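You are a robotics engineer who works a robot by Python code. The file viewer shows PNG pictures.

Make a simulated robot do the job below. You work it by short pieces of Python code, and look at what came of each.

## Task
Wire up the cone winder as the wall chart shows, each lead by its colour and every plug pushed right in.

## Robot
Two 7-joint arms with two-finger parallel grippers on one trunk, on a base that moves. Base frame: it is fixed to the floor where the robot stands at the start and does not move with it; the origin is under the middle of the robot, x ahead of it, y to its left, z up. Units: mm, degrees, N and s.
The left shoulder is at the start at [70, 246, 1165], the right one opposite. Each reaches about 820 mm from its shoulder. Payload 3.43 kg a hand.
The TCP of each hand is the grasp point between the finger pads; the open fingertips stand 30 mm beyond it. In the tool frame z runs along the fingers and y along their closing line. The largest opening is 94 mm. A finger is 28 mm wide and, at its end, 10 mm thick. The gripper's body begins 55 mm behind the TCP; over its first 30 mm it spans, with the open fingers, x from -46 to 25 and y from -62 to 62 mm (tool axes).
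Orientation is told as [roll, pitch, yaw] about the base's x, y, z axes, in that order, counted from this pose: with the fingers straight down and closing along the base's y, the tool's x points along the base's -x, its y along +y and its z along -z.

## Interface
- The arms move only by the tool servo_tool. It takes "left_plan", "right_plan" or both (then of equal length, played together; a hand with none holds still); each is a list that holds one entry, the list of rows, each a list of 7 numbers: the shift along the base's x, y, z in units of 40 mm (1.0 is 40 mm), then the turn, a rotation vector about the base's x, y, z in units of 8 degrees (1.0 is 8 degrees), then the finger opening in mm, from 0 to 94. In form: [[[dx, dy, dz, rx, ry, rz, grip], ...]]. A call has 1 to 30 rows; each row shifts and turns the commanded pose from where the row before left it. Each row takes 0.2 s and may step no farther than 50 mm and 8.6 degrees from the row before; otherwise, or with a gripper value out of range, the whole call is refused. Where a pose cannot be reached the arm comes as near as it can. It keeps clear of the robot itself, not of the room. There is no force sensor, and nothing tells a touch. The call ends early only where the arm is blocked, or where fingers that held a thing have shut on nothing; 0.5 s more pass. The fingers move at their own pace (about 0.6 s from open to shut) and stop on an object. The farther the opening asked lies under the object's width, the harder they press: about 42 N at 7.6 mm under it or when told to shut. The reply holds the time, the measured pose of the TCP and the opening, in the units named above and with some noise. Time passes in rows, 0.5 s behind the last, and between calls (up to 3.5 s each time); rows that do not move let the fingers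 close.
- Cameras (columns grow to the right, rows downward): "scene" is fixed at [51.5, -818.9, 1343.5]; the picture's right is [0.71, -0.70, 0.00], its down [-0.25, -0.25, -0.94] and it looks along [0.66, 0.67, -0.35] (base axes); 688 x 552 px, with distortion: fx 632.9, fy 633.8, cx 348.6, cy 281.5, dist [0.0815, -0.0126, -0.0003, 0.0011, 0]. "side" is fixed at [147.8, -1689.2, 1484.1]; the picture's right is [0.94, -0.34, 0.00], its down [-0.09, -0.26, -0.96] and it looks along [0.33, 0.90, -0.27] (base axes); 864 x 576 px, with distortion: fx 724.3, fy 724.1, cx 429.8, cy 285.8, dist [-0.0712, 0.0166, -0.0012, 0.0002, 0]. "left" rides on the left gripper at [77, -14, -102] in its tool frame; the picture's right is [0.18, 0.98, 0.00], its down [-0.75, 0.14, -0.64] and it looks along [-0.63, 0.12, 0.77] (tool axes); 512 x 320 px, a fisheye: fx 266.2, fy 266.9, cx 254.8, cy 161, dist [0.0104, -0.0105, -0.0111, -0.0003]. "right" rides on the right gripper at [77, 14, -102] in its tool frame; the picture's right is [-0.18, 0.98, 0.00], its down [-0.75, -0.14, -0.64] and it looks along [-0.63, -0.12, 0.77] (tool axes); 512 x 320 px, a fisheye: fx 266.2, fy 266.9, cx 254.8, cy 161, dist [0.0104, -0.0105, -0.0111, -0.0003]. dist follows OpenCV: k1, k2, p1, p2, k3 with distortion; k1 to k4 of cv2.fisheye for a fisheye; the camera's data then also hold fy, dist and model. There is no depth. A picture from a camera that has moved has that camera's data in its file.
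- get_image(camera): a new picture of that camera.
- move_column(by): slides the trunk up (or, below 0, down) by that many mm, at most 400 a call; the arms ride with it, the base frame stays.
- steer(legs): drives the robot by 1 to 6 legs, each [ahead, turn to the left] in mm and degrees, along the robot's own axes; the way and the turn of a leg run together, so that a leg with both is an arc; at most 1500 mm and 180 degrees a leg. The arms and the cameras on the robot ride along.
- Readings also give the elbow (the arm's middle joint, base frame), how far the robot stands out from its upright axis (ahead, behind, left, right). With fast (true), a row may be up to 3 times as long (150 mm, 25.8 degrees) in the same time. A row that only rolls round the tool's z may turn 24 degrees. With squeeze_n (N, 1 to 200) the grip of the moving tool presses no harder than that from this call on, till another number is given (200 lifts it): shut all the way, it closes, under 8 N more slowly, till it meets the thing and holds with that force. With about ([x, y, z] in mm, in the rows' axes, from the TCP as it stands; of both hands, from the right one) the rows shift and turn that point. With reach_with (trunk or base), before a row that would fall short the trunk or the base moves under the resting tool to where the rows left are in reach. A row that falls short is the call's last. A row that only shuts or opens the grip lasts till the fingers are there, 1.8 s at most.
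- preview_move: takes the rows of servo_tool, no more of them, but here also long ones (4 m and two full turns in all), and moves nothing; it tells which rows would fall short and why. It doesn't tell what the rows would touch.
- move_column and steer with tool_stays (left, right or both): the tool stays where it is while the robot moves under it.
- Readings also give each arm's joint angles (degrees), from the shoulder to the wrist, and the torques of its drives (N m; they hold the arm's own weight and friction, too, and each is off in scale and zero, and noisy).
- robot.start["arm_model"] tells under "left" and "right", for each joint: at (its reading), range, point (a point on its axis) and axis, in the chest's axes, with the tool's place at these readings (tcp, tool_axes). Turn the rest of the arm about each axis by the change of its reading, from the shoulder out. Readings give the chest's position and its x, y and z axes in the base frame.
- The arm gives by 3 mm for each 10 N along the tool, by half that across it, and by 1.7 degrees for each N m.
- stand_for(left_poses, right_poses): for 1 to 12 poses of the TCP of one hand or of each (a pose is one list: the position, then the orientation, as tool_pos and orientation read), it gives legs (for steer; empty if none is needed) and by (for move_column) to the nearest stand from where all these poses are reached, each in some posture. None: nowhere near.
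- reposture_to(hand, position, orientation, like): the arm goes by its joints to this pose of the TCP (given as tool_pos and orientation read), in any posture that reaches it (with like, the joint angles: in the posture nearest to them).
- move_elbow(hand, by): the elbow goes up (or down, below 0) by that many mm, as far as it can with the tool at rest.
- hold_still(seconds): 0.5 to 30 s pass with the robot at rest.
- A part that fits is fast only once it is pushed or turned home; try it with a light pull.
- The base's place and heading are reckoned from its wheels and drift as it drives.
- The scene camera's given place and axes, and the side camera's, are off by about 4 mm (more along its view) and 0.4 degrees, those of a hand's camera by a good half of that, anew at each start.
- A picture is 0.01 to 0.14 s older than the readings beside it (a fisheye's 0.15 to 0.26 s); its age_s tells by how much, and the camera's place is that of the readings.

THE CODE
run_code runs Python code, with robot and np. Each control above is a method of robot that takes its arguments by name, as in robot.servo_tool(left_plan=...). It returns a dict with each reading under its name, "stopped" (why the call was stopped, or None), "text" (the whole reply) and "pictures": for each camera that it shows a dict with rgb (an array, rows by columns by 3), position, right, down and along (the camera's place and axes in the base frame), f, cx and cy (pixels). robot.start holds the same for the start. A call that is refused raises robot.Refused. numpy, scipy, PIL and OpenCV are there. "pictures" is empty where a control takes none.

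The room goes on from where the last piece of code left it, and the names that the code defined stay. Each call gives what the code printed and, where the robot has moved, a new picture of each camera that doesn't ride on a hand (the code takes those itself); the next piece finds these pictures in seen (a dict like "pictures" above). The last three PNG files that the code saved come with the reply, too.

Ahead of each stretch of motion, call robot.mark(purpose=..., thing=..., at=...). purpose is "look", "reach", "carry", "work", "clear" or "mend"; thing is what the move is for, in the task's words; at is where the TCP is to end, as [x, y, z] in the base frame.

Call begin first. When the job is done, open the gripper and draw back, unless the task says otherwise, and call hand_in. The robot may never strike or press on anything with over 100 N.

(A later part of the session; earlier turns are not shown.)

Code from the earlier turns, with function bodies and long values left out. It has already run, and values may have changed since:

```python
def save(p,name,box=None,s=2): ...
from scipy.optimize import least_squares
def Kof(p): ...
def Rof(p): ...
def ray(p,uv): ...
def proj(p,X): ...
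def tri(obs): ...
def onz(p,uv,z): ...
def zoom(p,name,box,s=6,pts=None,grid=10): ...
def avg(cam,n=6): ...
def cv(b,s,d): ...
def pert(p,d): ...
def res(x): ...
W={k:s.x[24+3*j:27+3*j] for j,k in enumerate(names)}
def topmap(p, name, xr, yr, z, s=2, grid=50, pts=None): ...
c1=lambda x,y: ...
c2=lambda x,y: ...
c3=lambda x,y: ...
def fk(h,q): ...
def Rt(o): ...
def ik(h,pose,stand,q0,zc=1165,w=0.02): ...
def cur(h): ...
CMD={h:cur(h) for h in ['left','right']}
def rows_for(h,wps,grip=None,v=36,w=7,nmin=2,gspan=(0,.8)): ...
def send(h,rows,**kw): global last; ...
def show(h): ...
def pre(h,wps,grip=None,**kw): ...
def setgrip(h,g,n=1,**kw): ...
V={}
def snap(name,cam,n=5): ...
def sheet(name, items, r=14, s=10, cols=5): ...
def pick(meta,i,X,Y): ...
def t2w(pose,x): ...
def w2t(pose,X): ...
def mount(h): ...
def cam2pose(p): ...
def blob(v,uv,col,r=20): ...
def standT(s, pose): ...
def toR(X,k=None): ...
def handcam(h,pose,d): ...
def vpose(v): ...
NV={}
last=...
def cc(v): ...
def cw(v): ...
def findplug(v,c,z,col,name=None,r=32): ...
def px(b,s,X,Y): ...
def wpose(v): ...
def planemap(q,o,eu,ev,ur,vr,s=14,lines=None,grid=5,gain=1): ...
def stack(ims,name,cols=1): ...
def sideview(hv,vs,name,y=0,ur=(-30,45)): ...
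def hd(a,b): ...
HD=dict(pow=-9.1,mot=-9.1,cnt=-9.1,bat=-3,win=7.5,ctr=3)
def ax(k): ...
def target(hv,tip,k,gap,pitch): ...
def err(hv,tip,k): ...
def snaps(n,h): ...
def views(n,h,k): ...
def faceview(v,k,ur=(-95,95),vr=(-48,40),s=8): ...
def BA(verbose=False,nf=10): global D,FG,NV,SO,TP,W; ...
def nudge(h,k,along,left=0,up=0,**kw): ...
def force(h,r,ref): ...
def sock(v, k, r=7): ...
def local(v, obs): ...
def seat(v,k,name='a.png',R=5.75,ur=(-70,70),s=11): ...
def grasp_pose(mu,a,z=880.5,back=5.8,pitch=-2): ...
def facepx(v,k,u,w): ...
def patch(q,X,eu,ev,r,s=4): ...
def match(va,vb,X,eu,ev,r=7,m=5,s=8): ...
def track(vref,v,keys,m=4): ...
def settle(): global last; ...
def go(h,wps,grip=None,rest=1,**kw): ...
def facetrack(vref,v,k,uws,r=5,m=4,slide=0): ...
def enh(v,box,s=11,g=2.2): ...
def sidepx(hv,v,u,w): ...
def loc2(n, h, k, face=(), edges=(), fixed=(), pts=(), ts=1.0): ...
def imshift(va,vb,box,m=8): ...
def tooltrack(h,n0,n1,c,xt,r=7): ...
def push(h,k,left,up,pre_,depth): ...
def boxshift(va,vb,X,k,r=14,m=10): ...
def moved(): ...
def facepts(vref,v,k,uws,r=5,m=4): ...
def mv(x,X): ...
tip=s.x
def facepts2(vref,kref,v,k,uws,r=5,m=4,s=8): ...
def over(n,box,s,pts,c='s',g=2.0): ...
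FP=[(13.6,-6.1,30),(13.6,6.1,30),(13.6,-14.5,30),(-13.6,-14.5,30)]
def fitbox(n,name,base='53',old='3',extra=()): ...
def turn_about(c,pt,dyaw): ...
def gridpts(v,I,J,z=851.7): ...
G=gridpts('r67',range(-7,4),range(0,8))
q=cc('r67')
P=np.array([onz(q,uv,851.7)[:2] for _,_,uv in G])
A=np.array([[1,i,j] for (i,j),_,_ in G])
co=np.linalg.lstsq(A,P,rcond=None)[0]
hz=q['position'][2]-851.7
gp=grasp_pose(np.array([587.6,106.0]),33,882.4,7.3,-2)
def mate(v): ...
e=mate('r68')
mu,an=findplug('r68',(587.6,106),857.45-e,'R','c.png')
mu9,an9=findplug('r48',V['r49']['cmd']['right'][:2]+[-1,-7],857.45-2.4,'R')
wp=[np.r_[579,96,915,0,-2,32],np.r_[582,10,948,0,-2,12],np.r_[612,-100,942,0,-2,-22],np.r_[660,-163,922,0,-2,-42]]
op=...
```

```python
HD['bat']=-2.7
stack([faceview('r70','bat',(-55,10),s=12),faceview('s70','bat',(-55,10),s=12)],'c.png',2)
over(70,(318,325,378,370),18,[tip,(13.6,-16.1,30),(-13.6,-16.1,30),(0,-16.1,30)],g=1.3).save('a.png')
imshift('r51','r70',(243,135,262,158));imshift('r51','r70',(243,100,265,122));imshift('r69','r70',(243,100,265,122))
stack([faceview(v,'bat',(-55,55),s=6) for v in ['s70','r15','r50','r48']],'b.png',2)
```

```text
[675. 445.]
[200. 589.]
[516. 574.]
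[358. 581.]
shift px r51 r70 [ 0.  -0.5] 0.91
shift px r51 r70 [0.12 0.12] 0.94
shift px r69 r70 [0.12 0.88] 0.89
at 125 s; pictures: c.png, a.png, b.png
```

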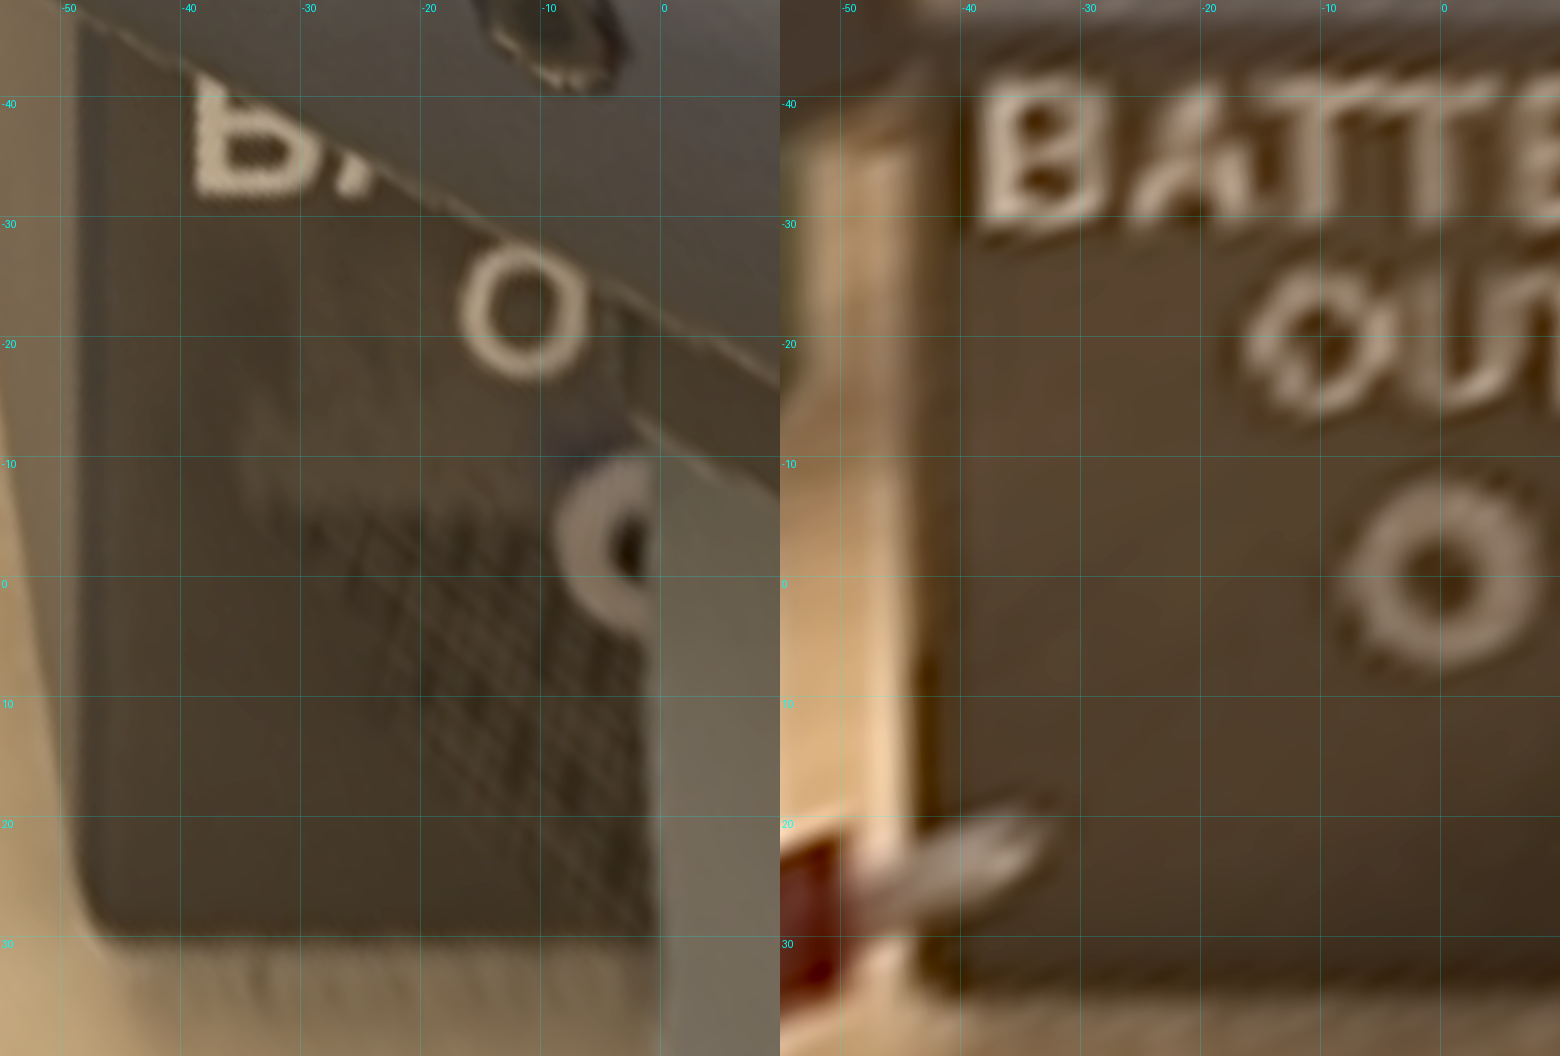

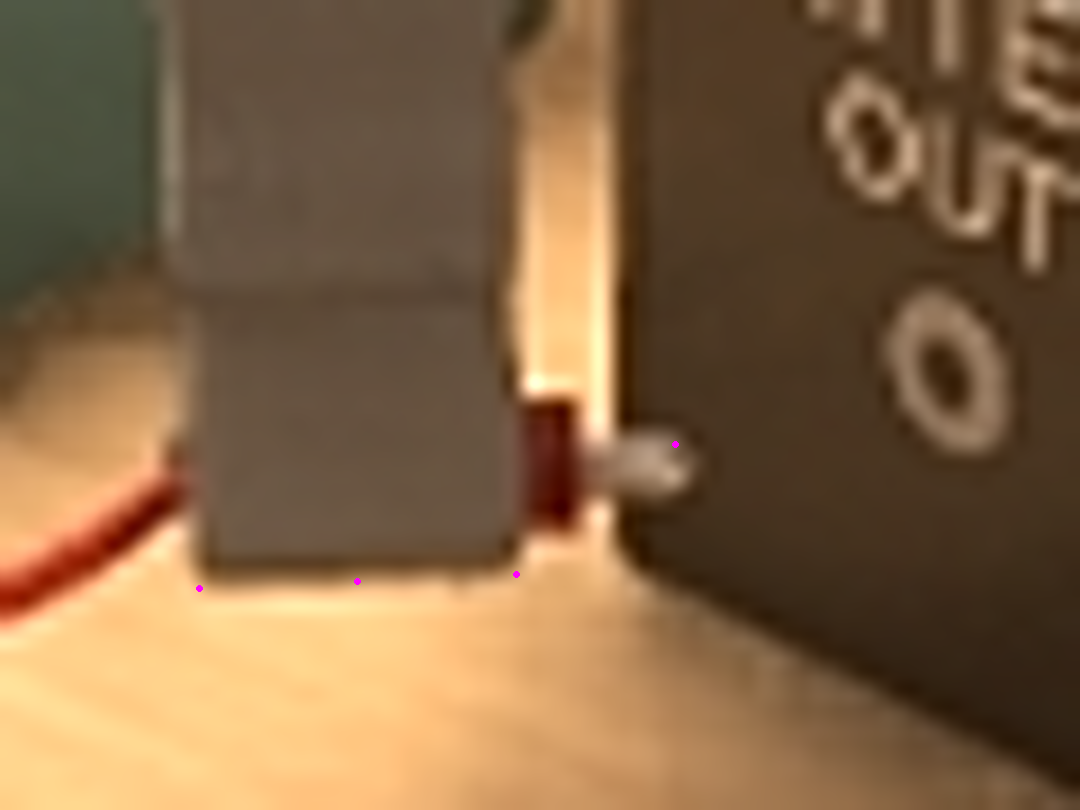

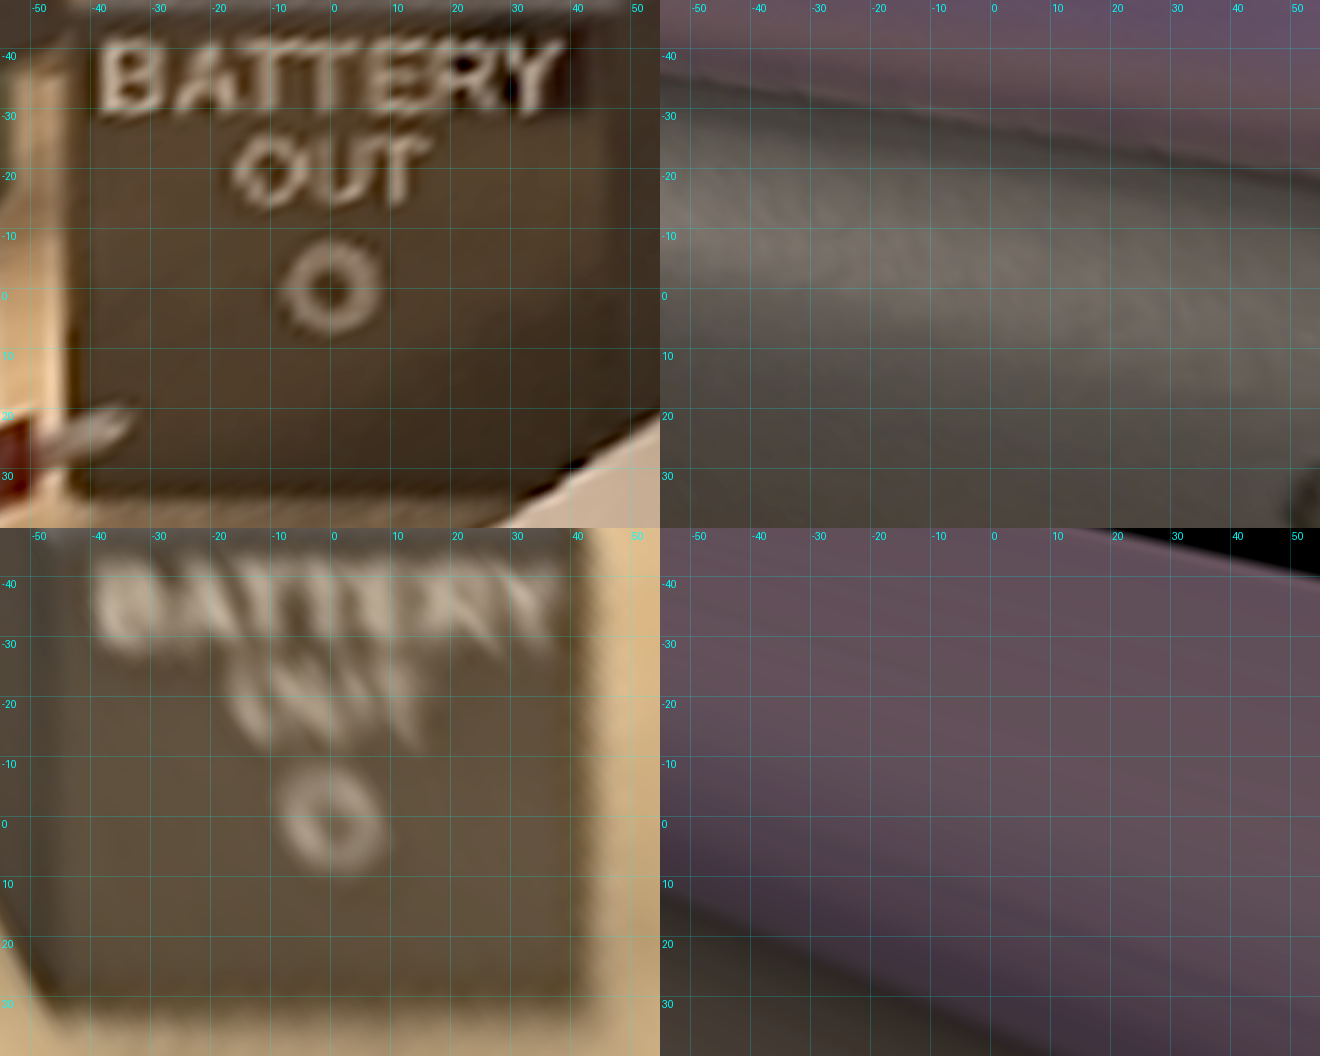

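```python
tip1=tip.copy()
b=(318,325)
loc2(70,'right','bat',face=[((0,-.1),(-1.2,-2.7)),((-10.3,-19.8),(-11.3,-22.1)),((-38,-29.6),(-38.7,-31.7))],
     fixed=[('s',(0,-16.3,30),px(b,18,358,574),.3)])
ps=wpose('r70')
tipuv=[('s70',px(b,18,692,463),.3)]
s=least_squares(lambda t:np.r_[np.concatenate([(proj(cw(v),t2w(ps,t))-uv)/sg for v,uv,sg in tipuv]),t[1]/.1],[-28,0,26]);print('tip',s.x)
s2=least_squares(lambda t:np.r_[(proj(cw('s70'),t2w(ps,t))-px(b,18,577,465))/.3,t[1]/.1],[-19,0,26]);print('body front',s2.x)
s3=least_squares(lambda t:np.r_[(proj(cw('s51'),t2w(wpose('r51'),t))-px((312,400),18,716,610))/.3,t[1]/.1],[-19,0,26]);print('body front 1st',s3.x)
for nm,v,t in [('2nd','r70',s2.x),('1st','r51',s3.x)]:
    print(nm,proj(cw(v),t2w(wpose(v),t-[0,0,5.75])))
stack([enh('r51',(232,82,272,160),12,1.8),enh('r70',(232,82,272,160),12,1.8),enh('r68',(232,82,272,160),12,1.8)],'a.png',3)
ims=[]
for hv,v in [('r51','s51'),('r70','s70'),('r51','d51'),('r70','d70')]:
    p_=wpose(hv);R=Rt(p_[3:]);ims.append(planemap(cw(v),p_[:3],-R[:,0],R[:,2],(-25,35),(0,45),s=12,gain=1.5))
stack(ims,'c.png',2)
```

```text
NV [-1.25 -0.16 -0.36 -0.19  0.14  0.05] res [-0.44 -0.78 -0.51 -0.93 -0.73 -0.66 -1.86  3.26]
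tip [-30.35   0.    27.35]
body front [-20.34  -0.    27.06]
body front 1st [-18.92   0.    26.45]
2nd [261.74 152.02]
1st [261.36 150.77]
at 125 s; pictures: a.png, c.png
```

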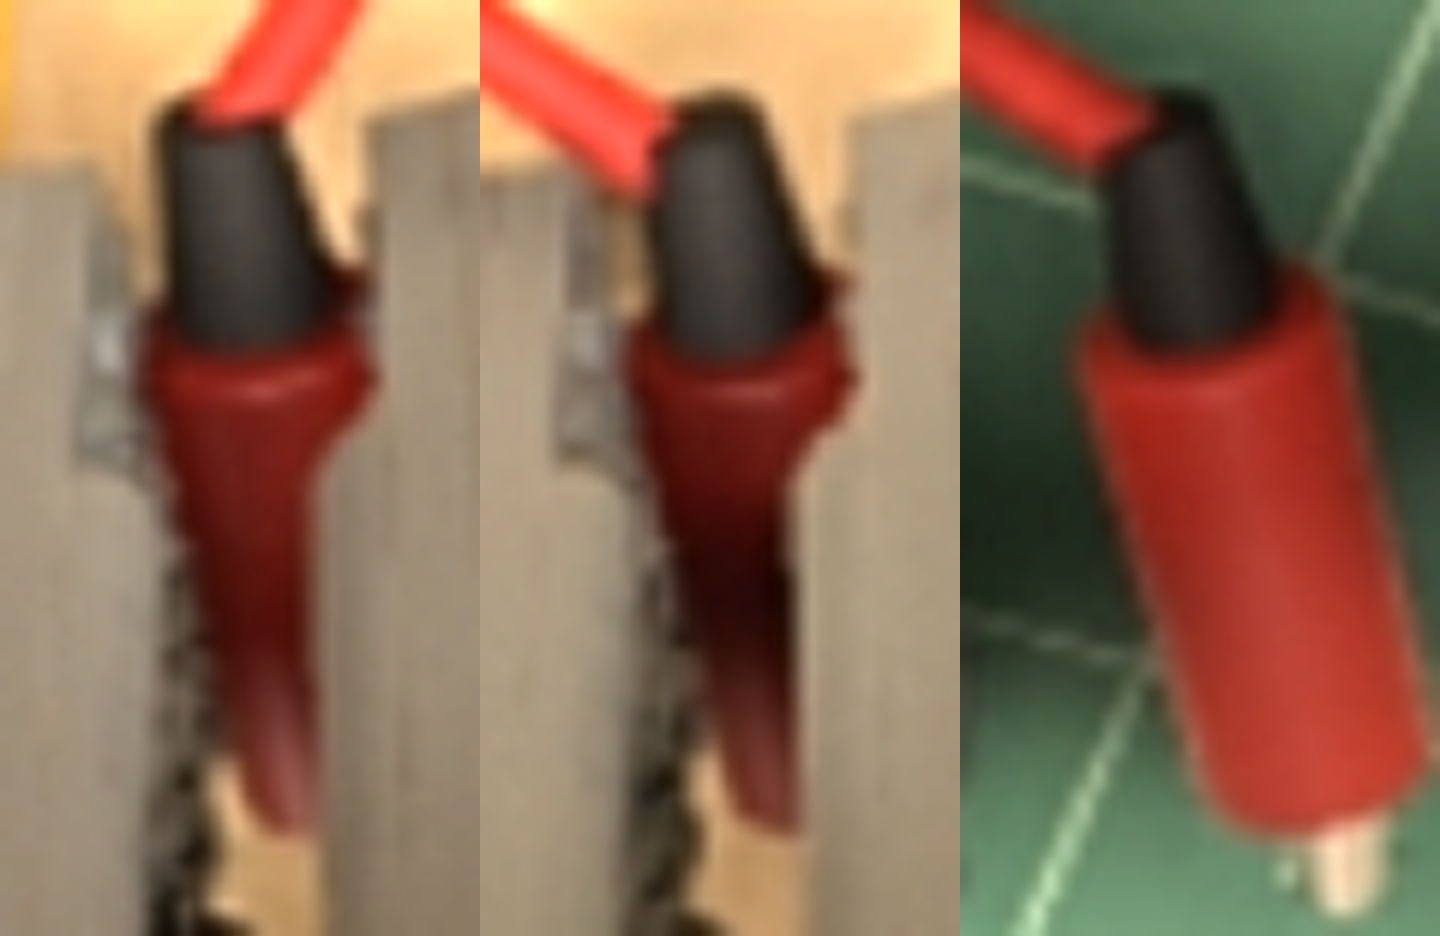

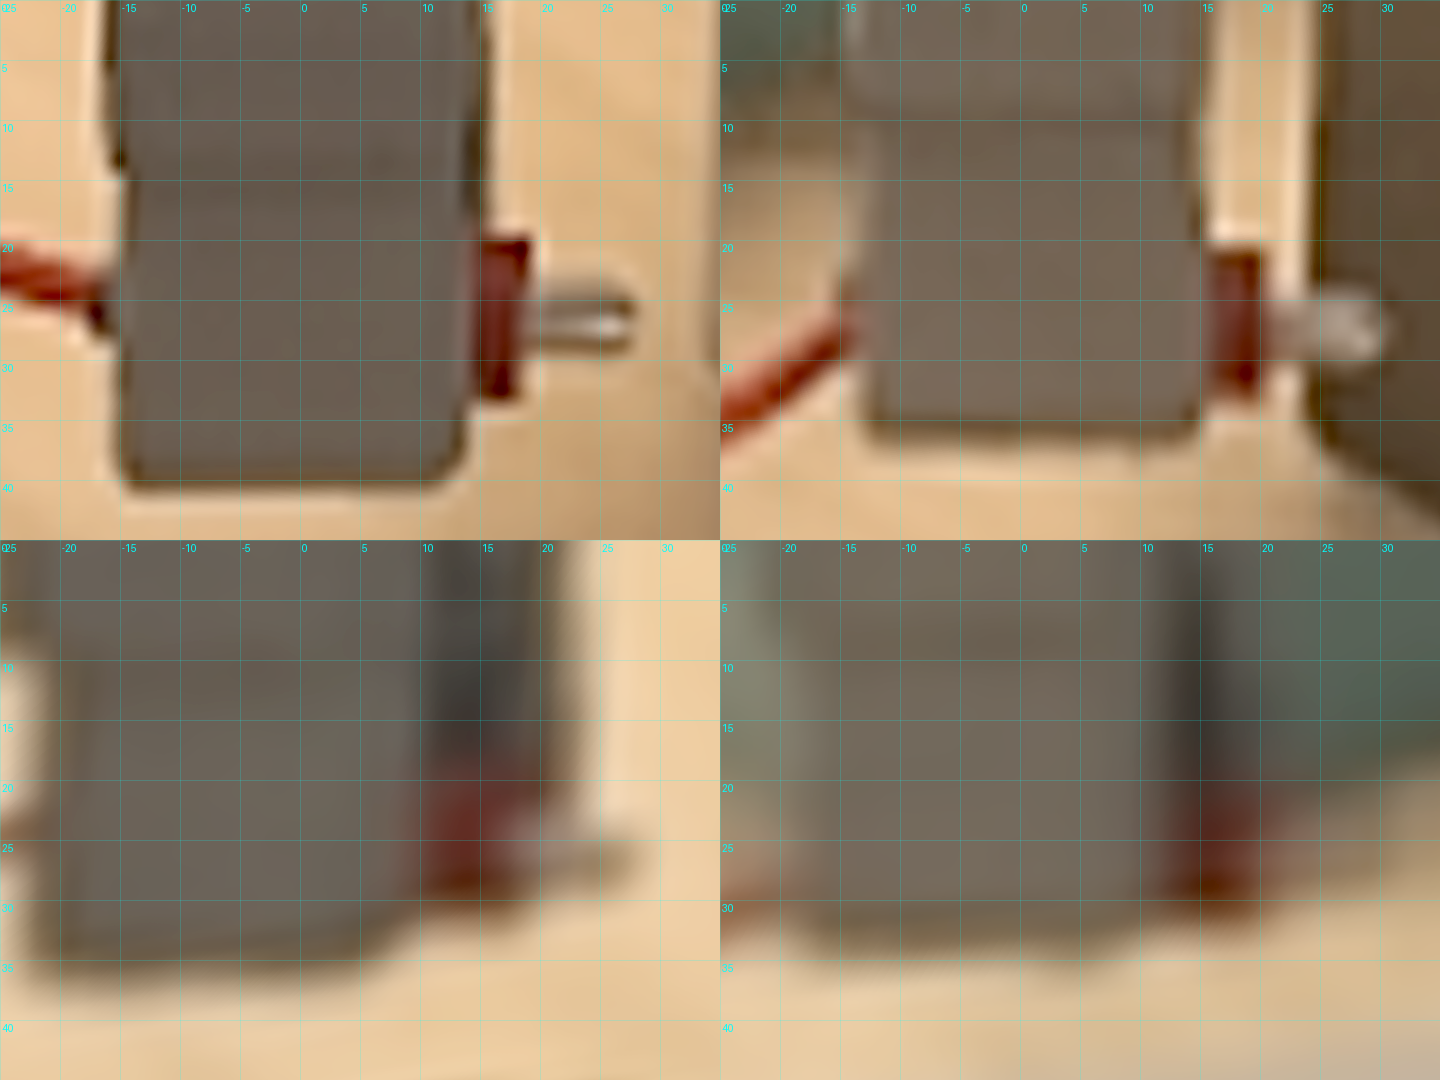

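```python
NV.pop('r70')
loc2(70,'right','bat',face=[((0,-.1),(-1.2,-2.7)),((-10.3,-19.8),(-11.3,-22.1)),((-38,-29.6),(-38.7,-31.7))],
     fixed=[('s',(0,-14.4,30),px(b,18,358,574),.3)])
ps=wpose('r70')
s=least_squares(lambda t:np.r_[(proj(cw('s70'),t2w(ps,t))-px(b,18,690,463))/.3,t[1]/.1],[-28,0,26]);print('tip',s.x)
s2=least_squares(lambda t:np.r_[(proj(cw('s70'),t2w(ps,t))-px(b,18,577,465))/.3,t[1]/.1],[-19,0,26]);print('body front',s2.x,proj(cw('r70'),t2w(ps,s2.x-[0,0,5.75])))
tip=s.x.copy()
T=target('r70',tip,'bat',4,-2.3);T[3]=0;print(T,CMD['right'])
mid=np.r_[(CMD['right'][:3]+T[:3])/2+[-4,-3,-1.5],0,-2.2,-16]
for w in [CMD['right'],mid,T]:
    d=t2w(w+wpose('r70')-V['r70']['cmd']['right'],tip)-W['bat'];print(d@ax('bat')[0],d@ax('bat')[1],d[2])
if abs(tip[2]-27)<1.5:
    robot.mark(purpose='carry',thing='red plug to the battery OUT socket',at=[float(x) for x in T[:3]])
    go('right',[mid,T],rest=2)
    snaps(71,'right');err('r71',tip,'bat');views(71,'right','bat')
    stack([faceview('r71','bat',(-60,60),s=8),faceview('r70','bat',(-60,10),s=8)],'c.png',2)
```

```text
NV [-1.06 -0.29 -0.75 -0.13  0.1   0.03] res [-0.45 -0.6  -0.39 -0.67 -0.38 -0.46 -1.41  2.1 ]
tip [-29.95   0.    26.99]
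body front [-20.11  -0.    26.7 ] [261.69 152.1 ]
[ 684.75 -177.8   916.36    0.     -2.2    -2.29] [ 660. -163.  922.    0.   -2.  -42.]
-36.68473908954505 -6.187438929283614 5.527770120344712
-21.463849643951864 -3.792493997488024 1.3167141797292743
-4.0000036764396985 -0.07031803910745521 9.153535950190417e-05
right t 127.3 cmd [ 684.75 -177.8   916.36    0.     -2.2    -2.29] is [ 685.6 -178.6  916.8    0.3   -2.2   -2.3] open 10.7 
  q [128.7, 51.9, 29.8, 100.6, -52.7, -68.7, 68.4] tau [13.22, -4.73, 7.09, -2.49, -0.04, 0.12, 0.05] elbow [455.0, -373.9, 1264.6] chest [104.6, 13.5, 1166.0]
tip - socket (along, left, up) [-4.41 -0.18  1.91] ori [ 0.29 -2.27 -2.59]
s (314, 313, 394, 377) 10
d (402, 320, 452, 360) 16
at 127 s; pictures: scene, side, a.png, b.png, c.png
```

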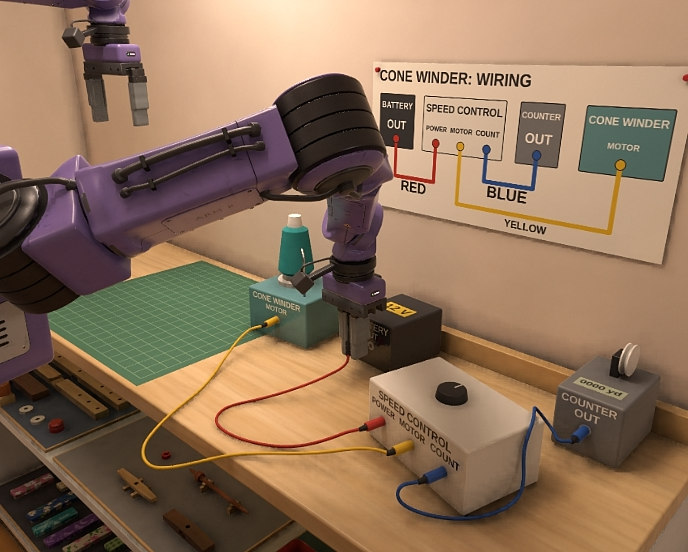

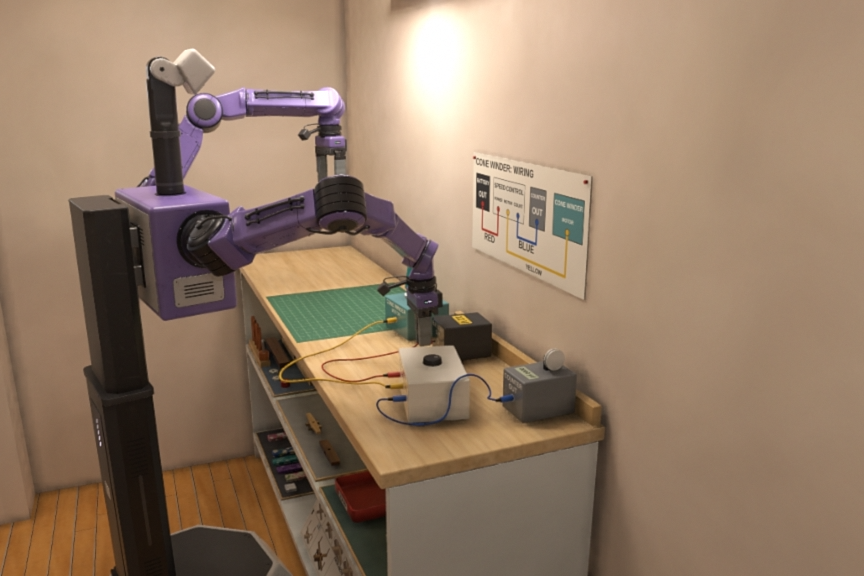

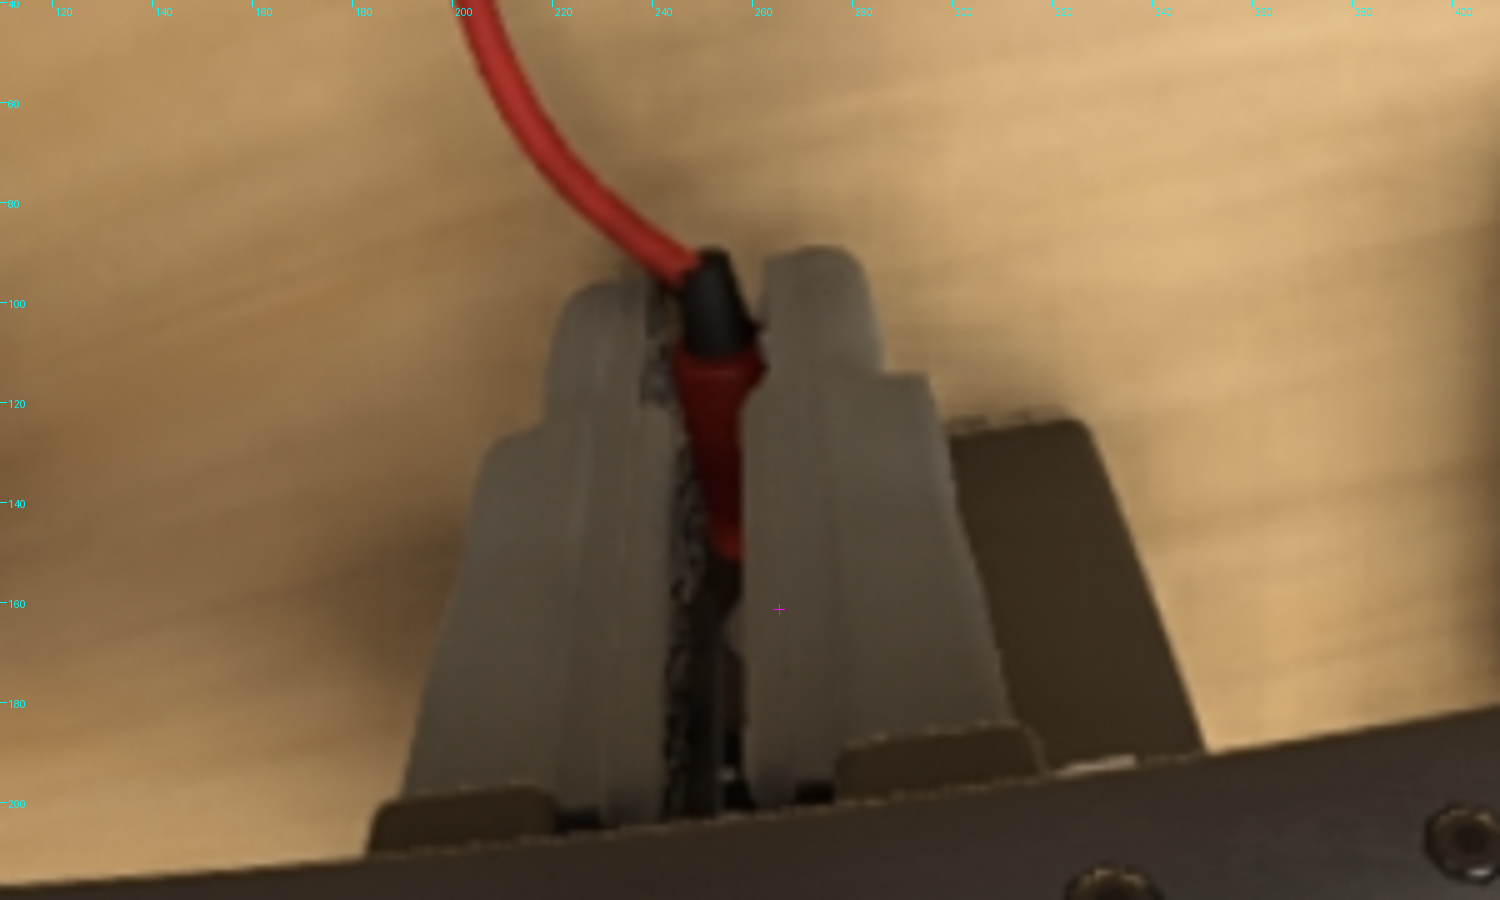

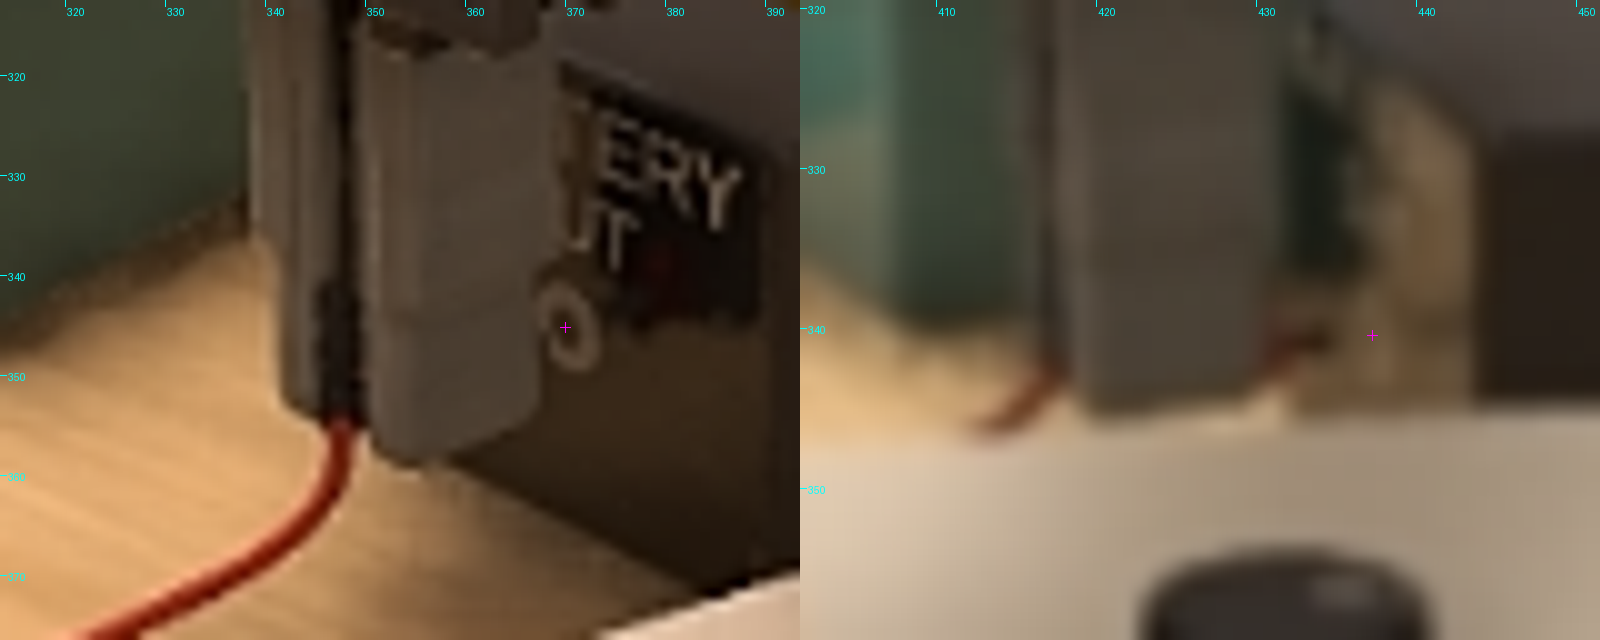

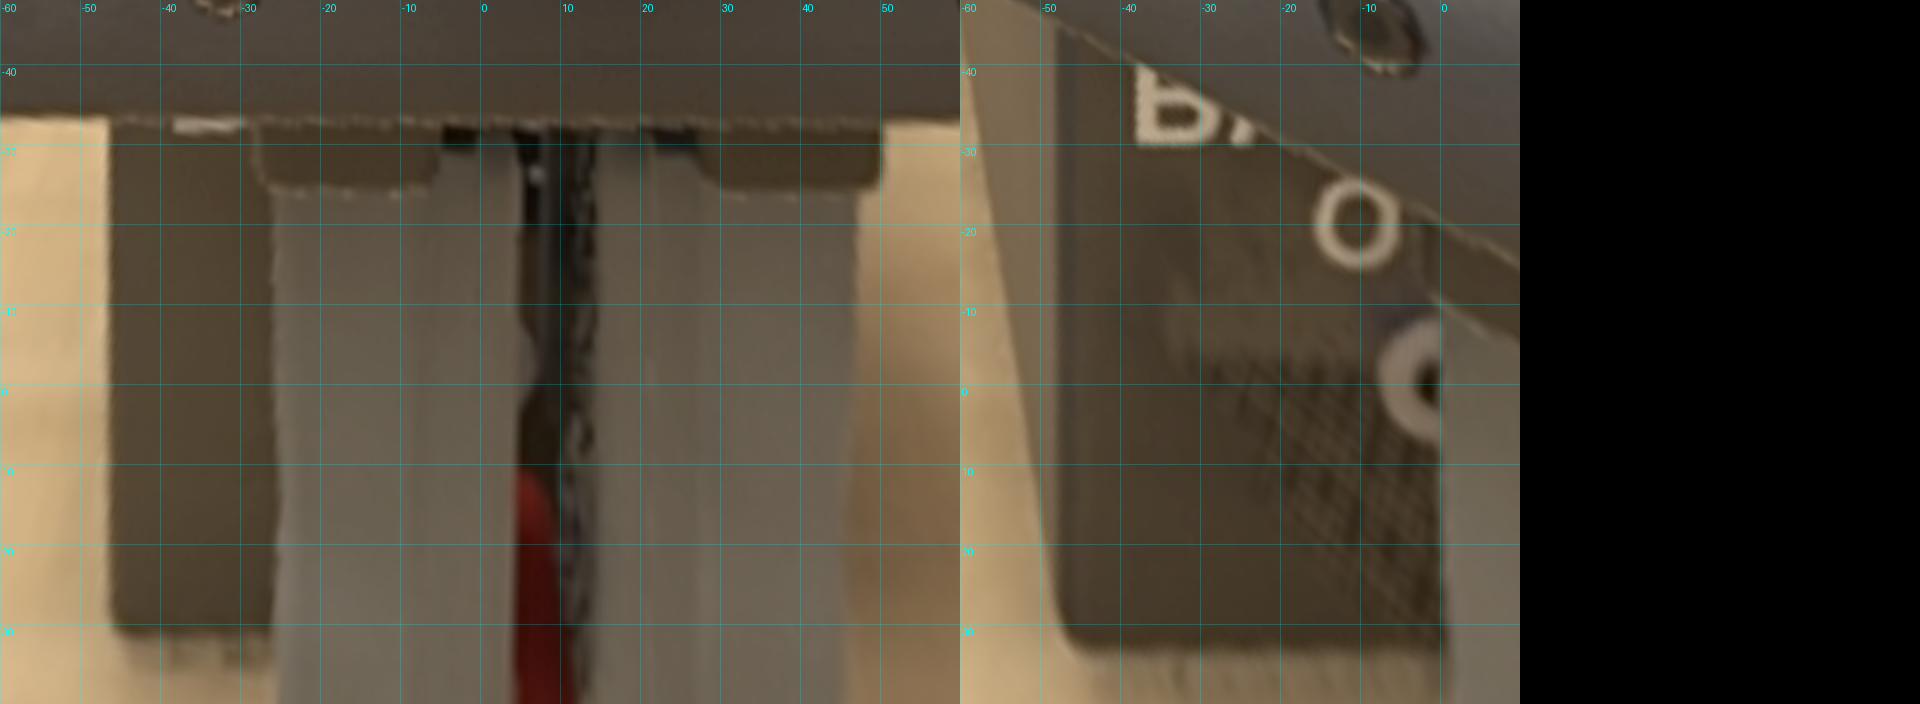

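```python
settle();snaps(72,'right');imshift('r71','r72',(300,115,355,190));print(vpose('r71'),vpose('r72'))
loc2(72,'right','bat',face=[((7.5,-.1),(7.3,-2.0)),((-38,-29.6),(-38.2,-31.3))]);err('r72',tip,'bat');err('r72',tip1,'bat')
stack([over(72,(335,325,380,365),18,[tip1]+FP),over(53,(333,402,390,453),14,[tip1]+FP)],'b.png',2)
stack([over(72,(410,322,445,352),22,[tip1]+FP,'d',1.5),over(53,(365,355,402,387),21,[tip1]+FP,'d',1.2)],'a.png',2)
stack([planemap(cw(v),W[k],-ax(k)[1],np.array([0,0,-1.]),(-50,20),(-36,36),s=11,grid=10,gain=2.2) for v,k in [('r72','bat'),('r53','pow3')]],'c.png',2)
```

```text
shift px r71 r72 [-0.88 -0.62] 1.0
[ 686.09 -179.    917.38    0.29   -2.27   -2.32] [ 686.09 -178.9   917.4     0.23   -2.28   -2.4 ]
NV [-0.57 -0.19 -1.16  0.01  0.03 -0.  ] res [ 0.35 -0.25 -0.43 -0.11]
tip - socket (along, left, up) [-4.99 -0.36  0.75] ori [ 0.24 -2.25 -2.67]
tip - socket (along, left, up) [-6.87 -0.37  1.24] ori [ 0.24 -2.25 -2.67]
[587. 385.]
[285. 603.]
[192. 554.]
[351. 638.]
[581. 532.]
[610. 349.]
[277. 590.]
[197. 524.]
[333. 637.]
[581. 519.]
[552. 415.]
[198. 521.]
[165. 482.]
[221. 548.]
[465. 511.]
[603. 442.]
[198. 551.]
[183. 503.]
[208. 584.]
[482. 550.]
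at 128 s; pictures: scene, side, b.png, a.png, c.png
```

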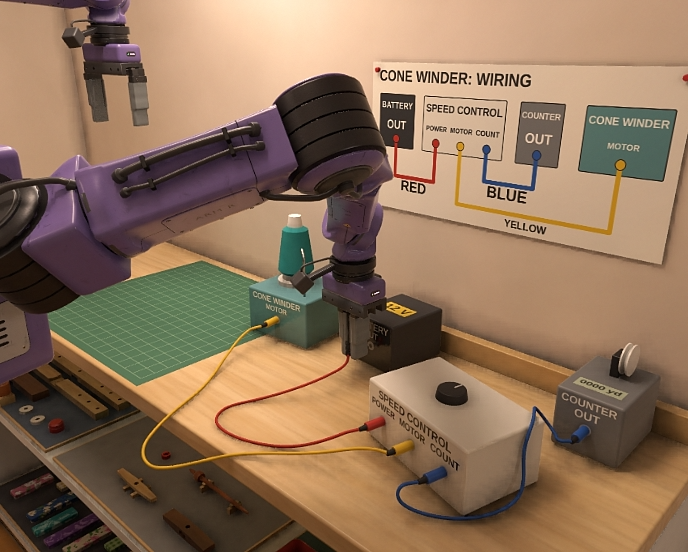

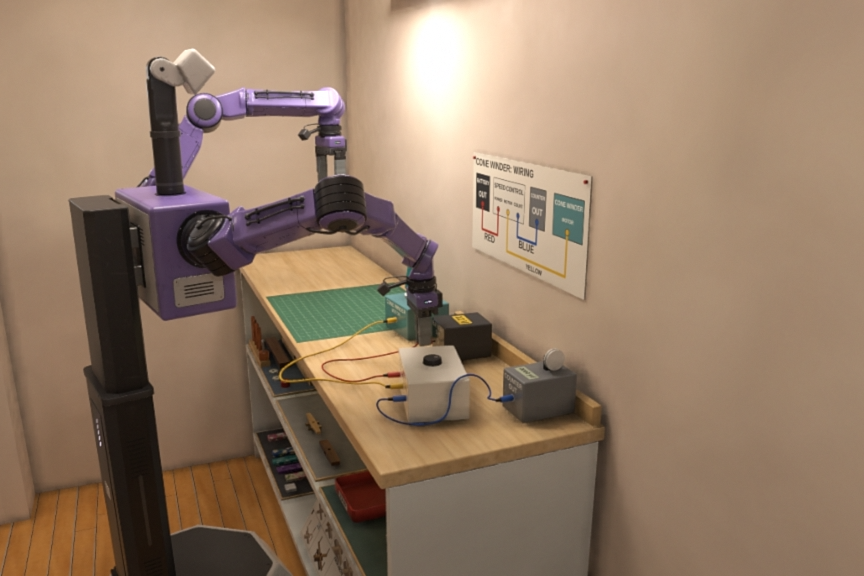

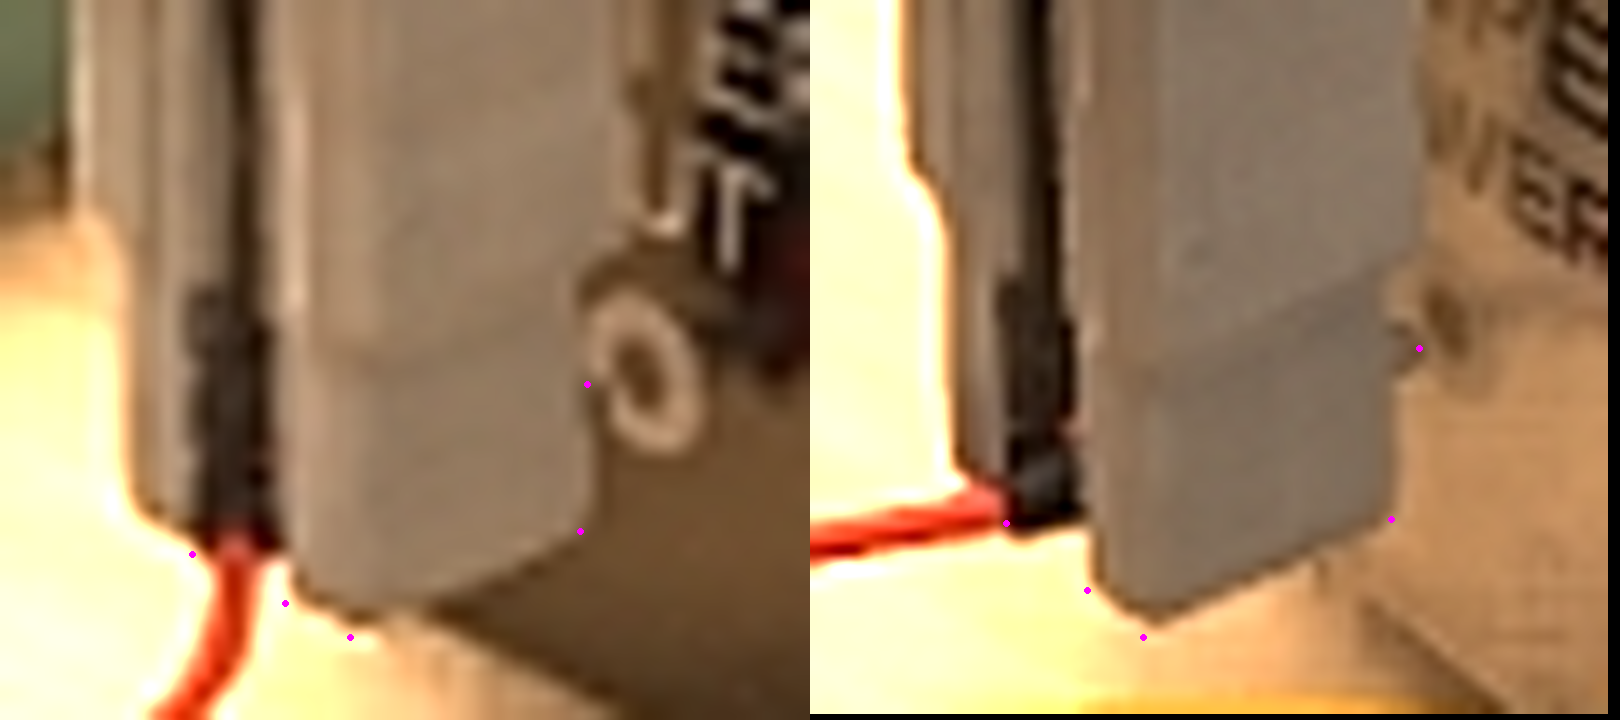

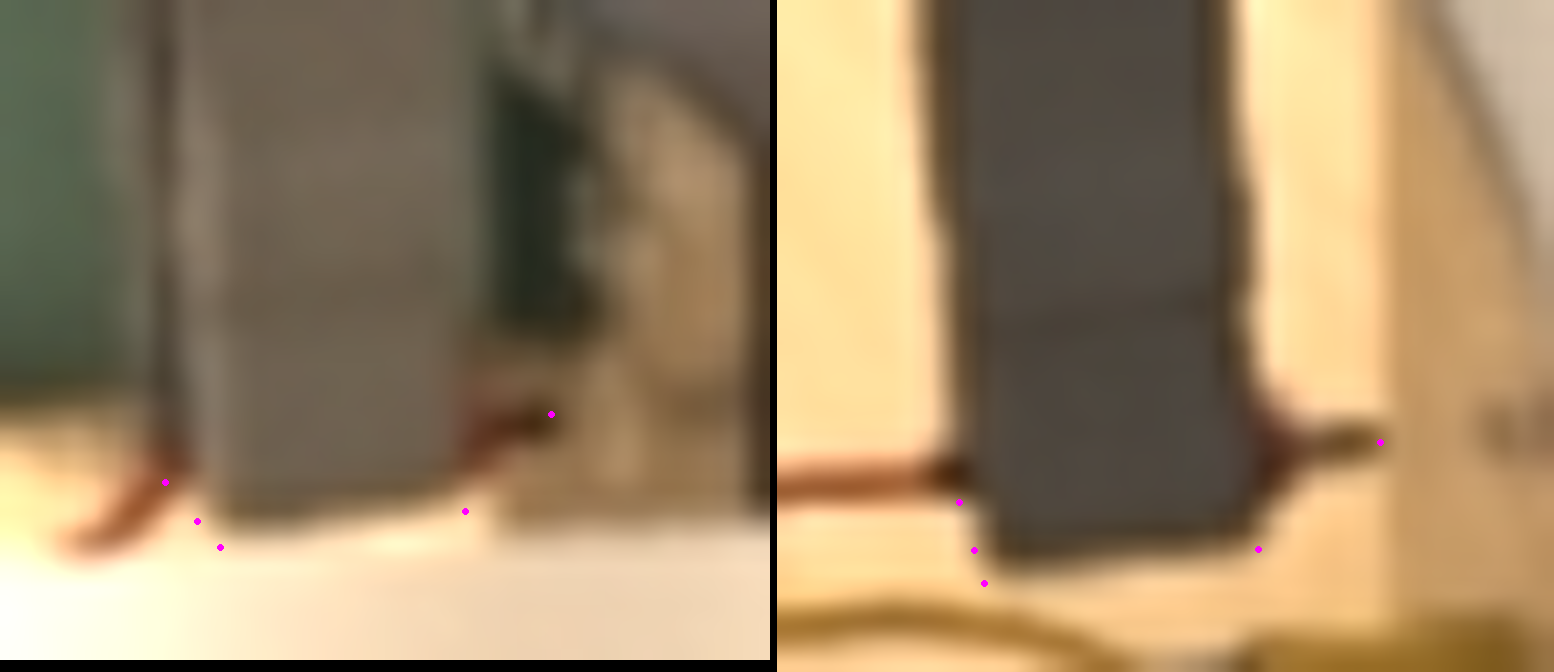

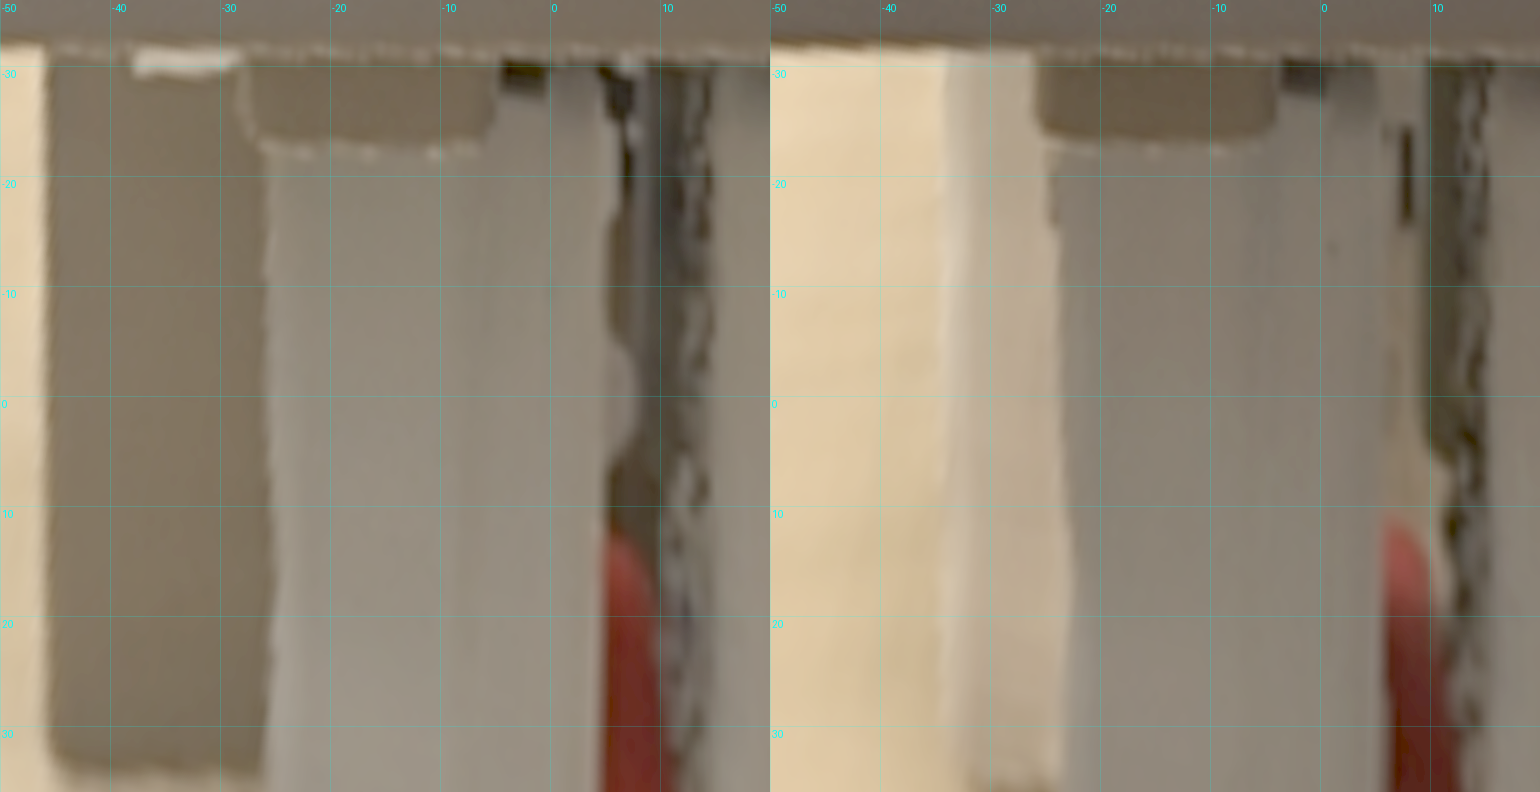

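```python
ref=last
a,l=ax('bat');robot.mark(purpose='work',thing='red plug into the battery OUT socket',at=[float(x) for x in CMD['right'][:3]+a*19])
push('right','bat',0.1,-.3,1.0,10.5)
snaps(73,'right');err('r73',tip,'bat')
imshift('s72','s73',(420,296,448,325));boxshift('s72','s73',W['bBR'],'bat');imshift('r72','r73',(240,85,265,150))
views(73,'right','bat')
stack([planemap(cw(v),W[k],-ax(k)[1],np.array([0,0,-1.]),(-55,55),(-46,36),s=7,grid=10,gain=2.2) for v,k in [('r73','bat'),('r72','bat')]],'c.png',2)
```

```text
right t 129.2 cmd [ 696.24 -178.24  916.06    0.     -2.2    -2.29] is [ 695.  -178.6  917.     0.1   -2.    -2.4] open 10.7 
  q [127.1, 50.5, 30.6, 97.7, -50.9, -69.0, 66.6] tau [14.94, -4.08, 6.84, -4.75, -0.71, 0.27, -0.01] elbow [458.9, -367.1, 1261.8] chest [103.5, 14.8, 1165.3]
F [ 4.86 -1.48  0.09]
tip - socket (along, left, up) [5.26 0.24 1.32] ori [ 0.09 -2.04 -2.67]
shift px s72 s73 [0. 0.] 1.0
box shift (along,left) [0. 0.] 1.0
shift px r72 r73 [-0.12  0.  ] 0.99
s (314, 313, 394, 377) 10
d (402, 320, 452, 360) 16
at 129 s; pictures: scene, side, a.png, b.png, c.png
```

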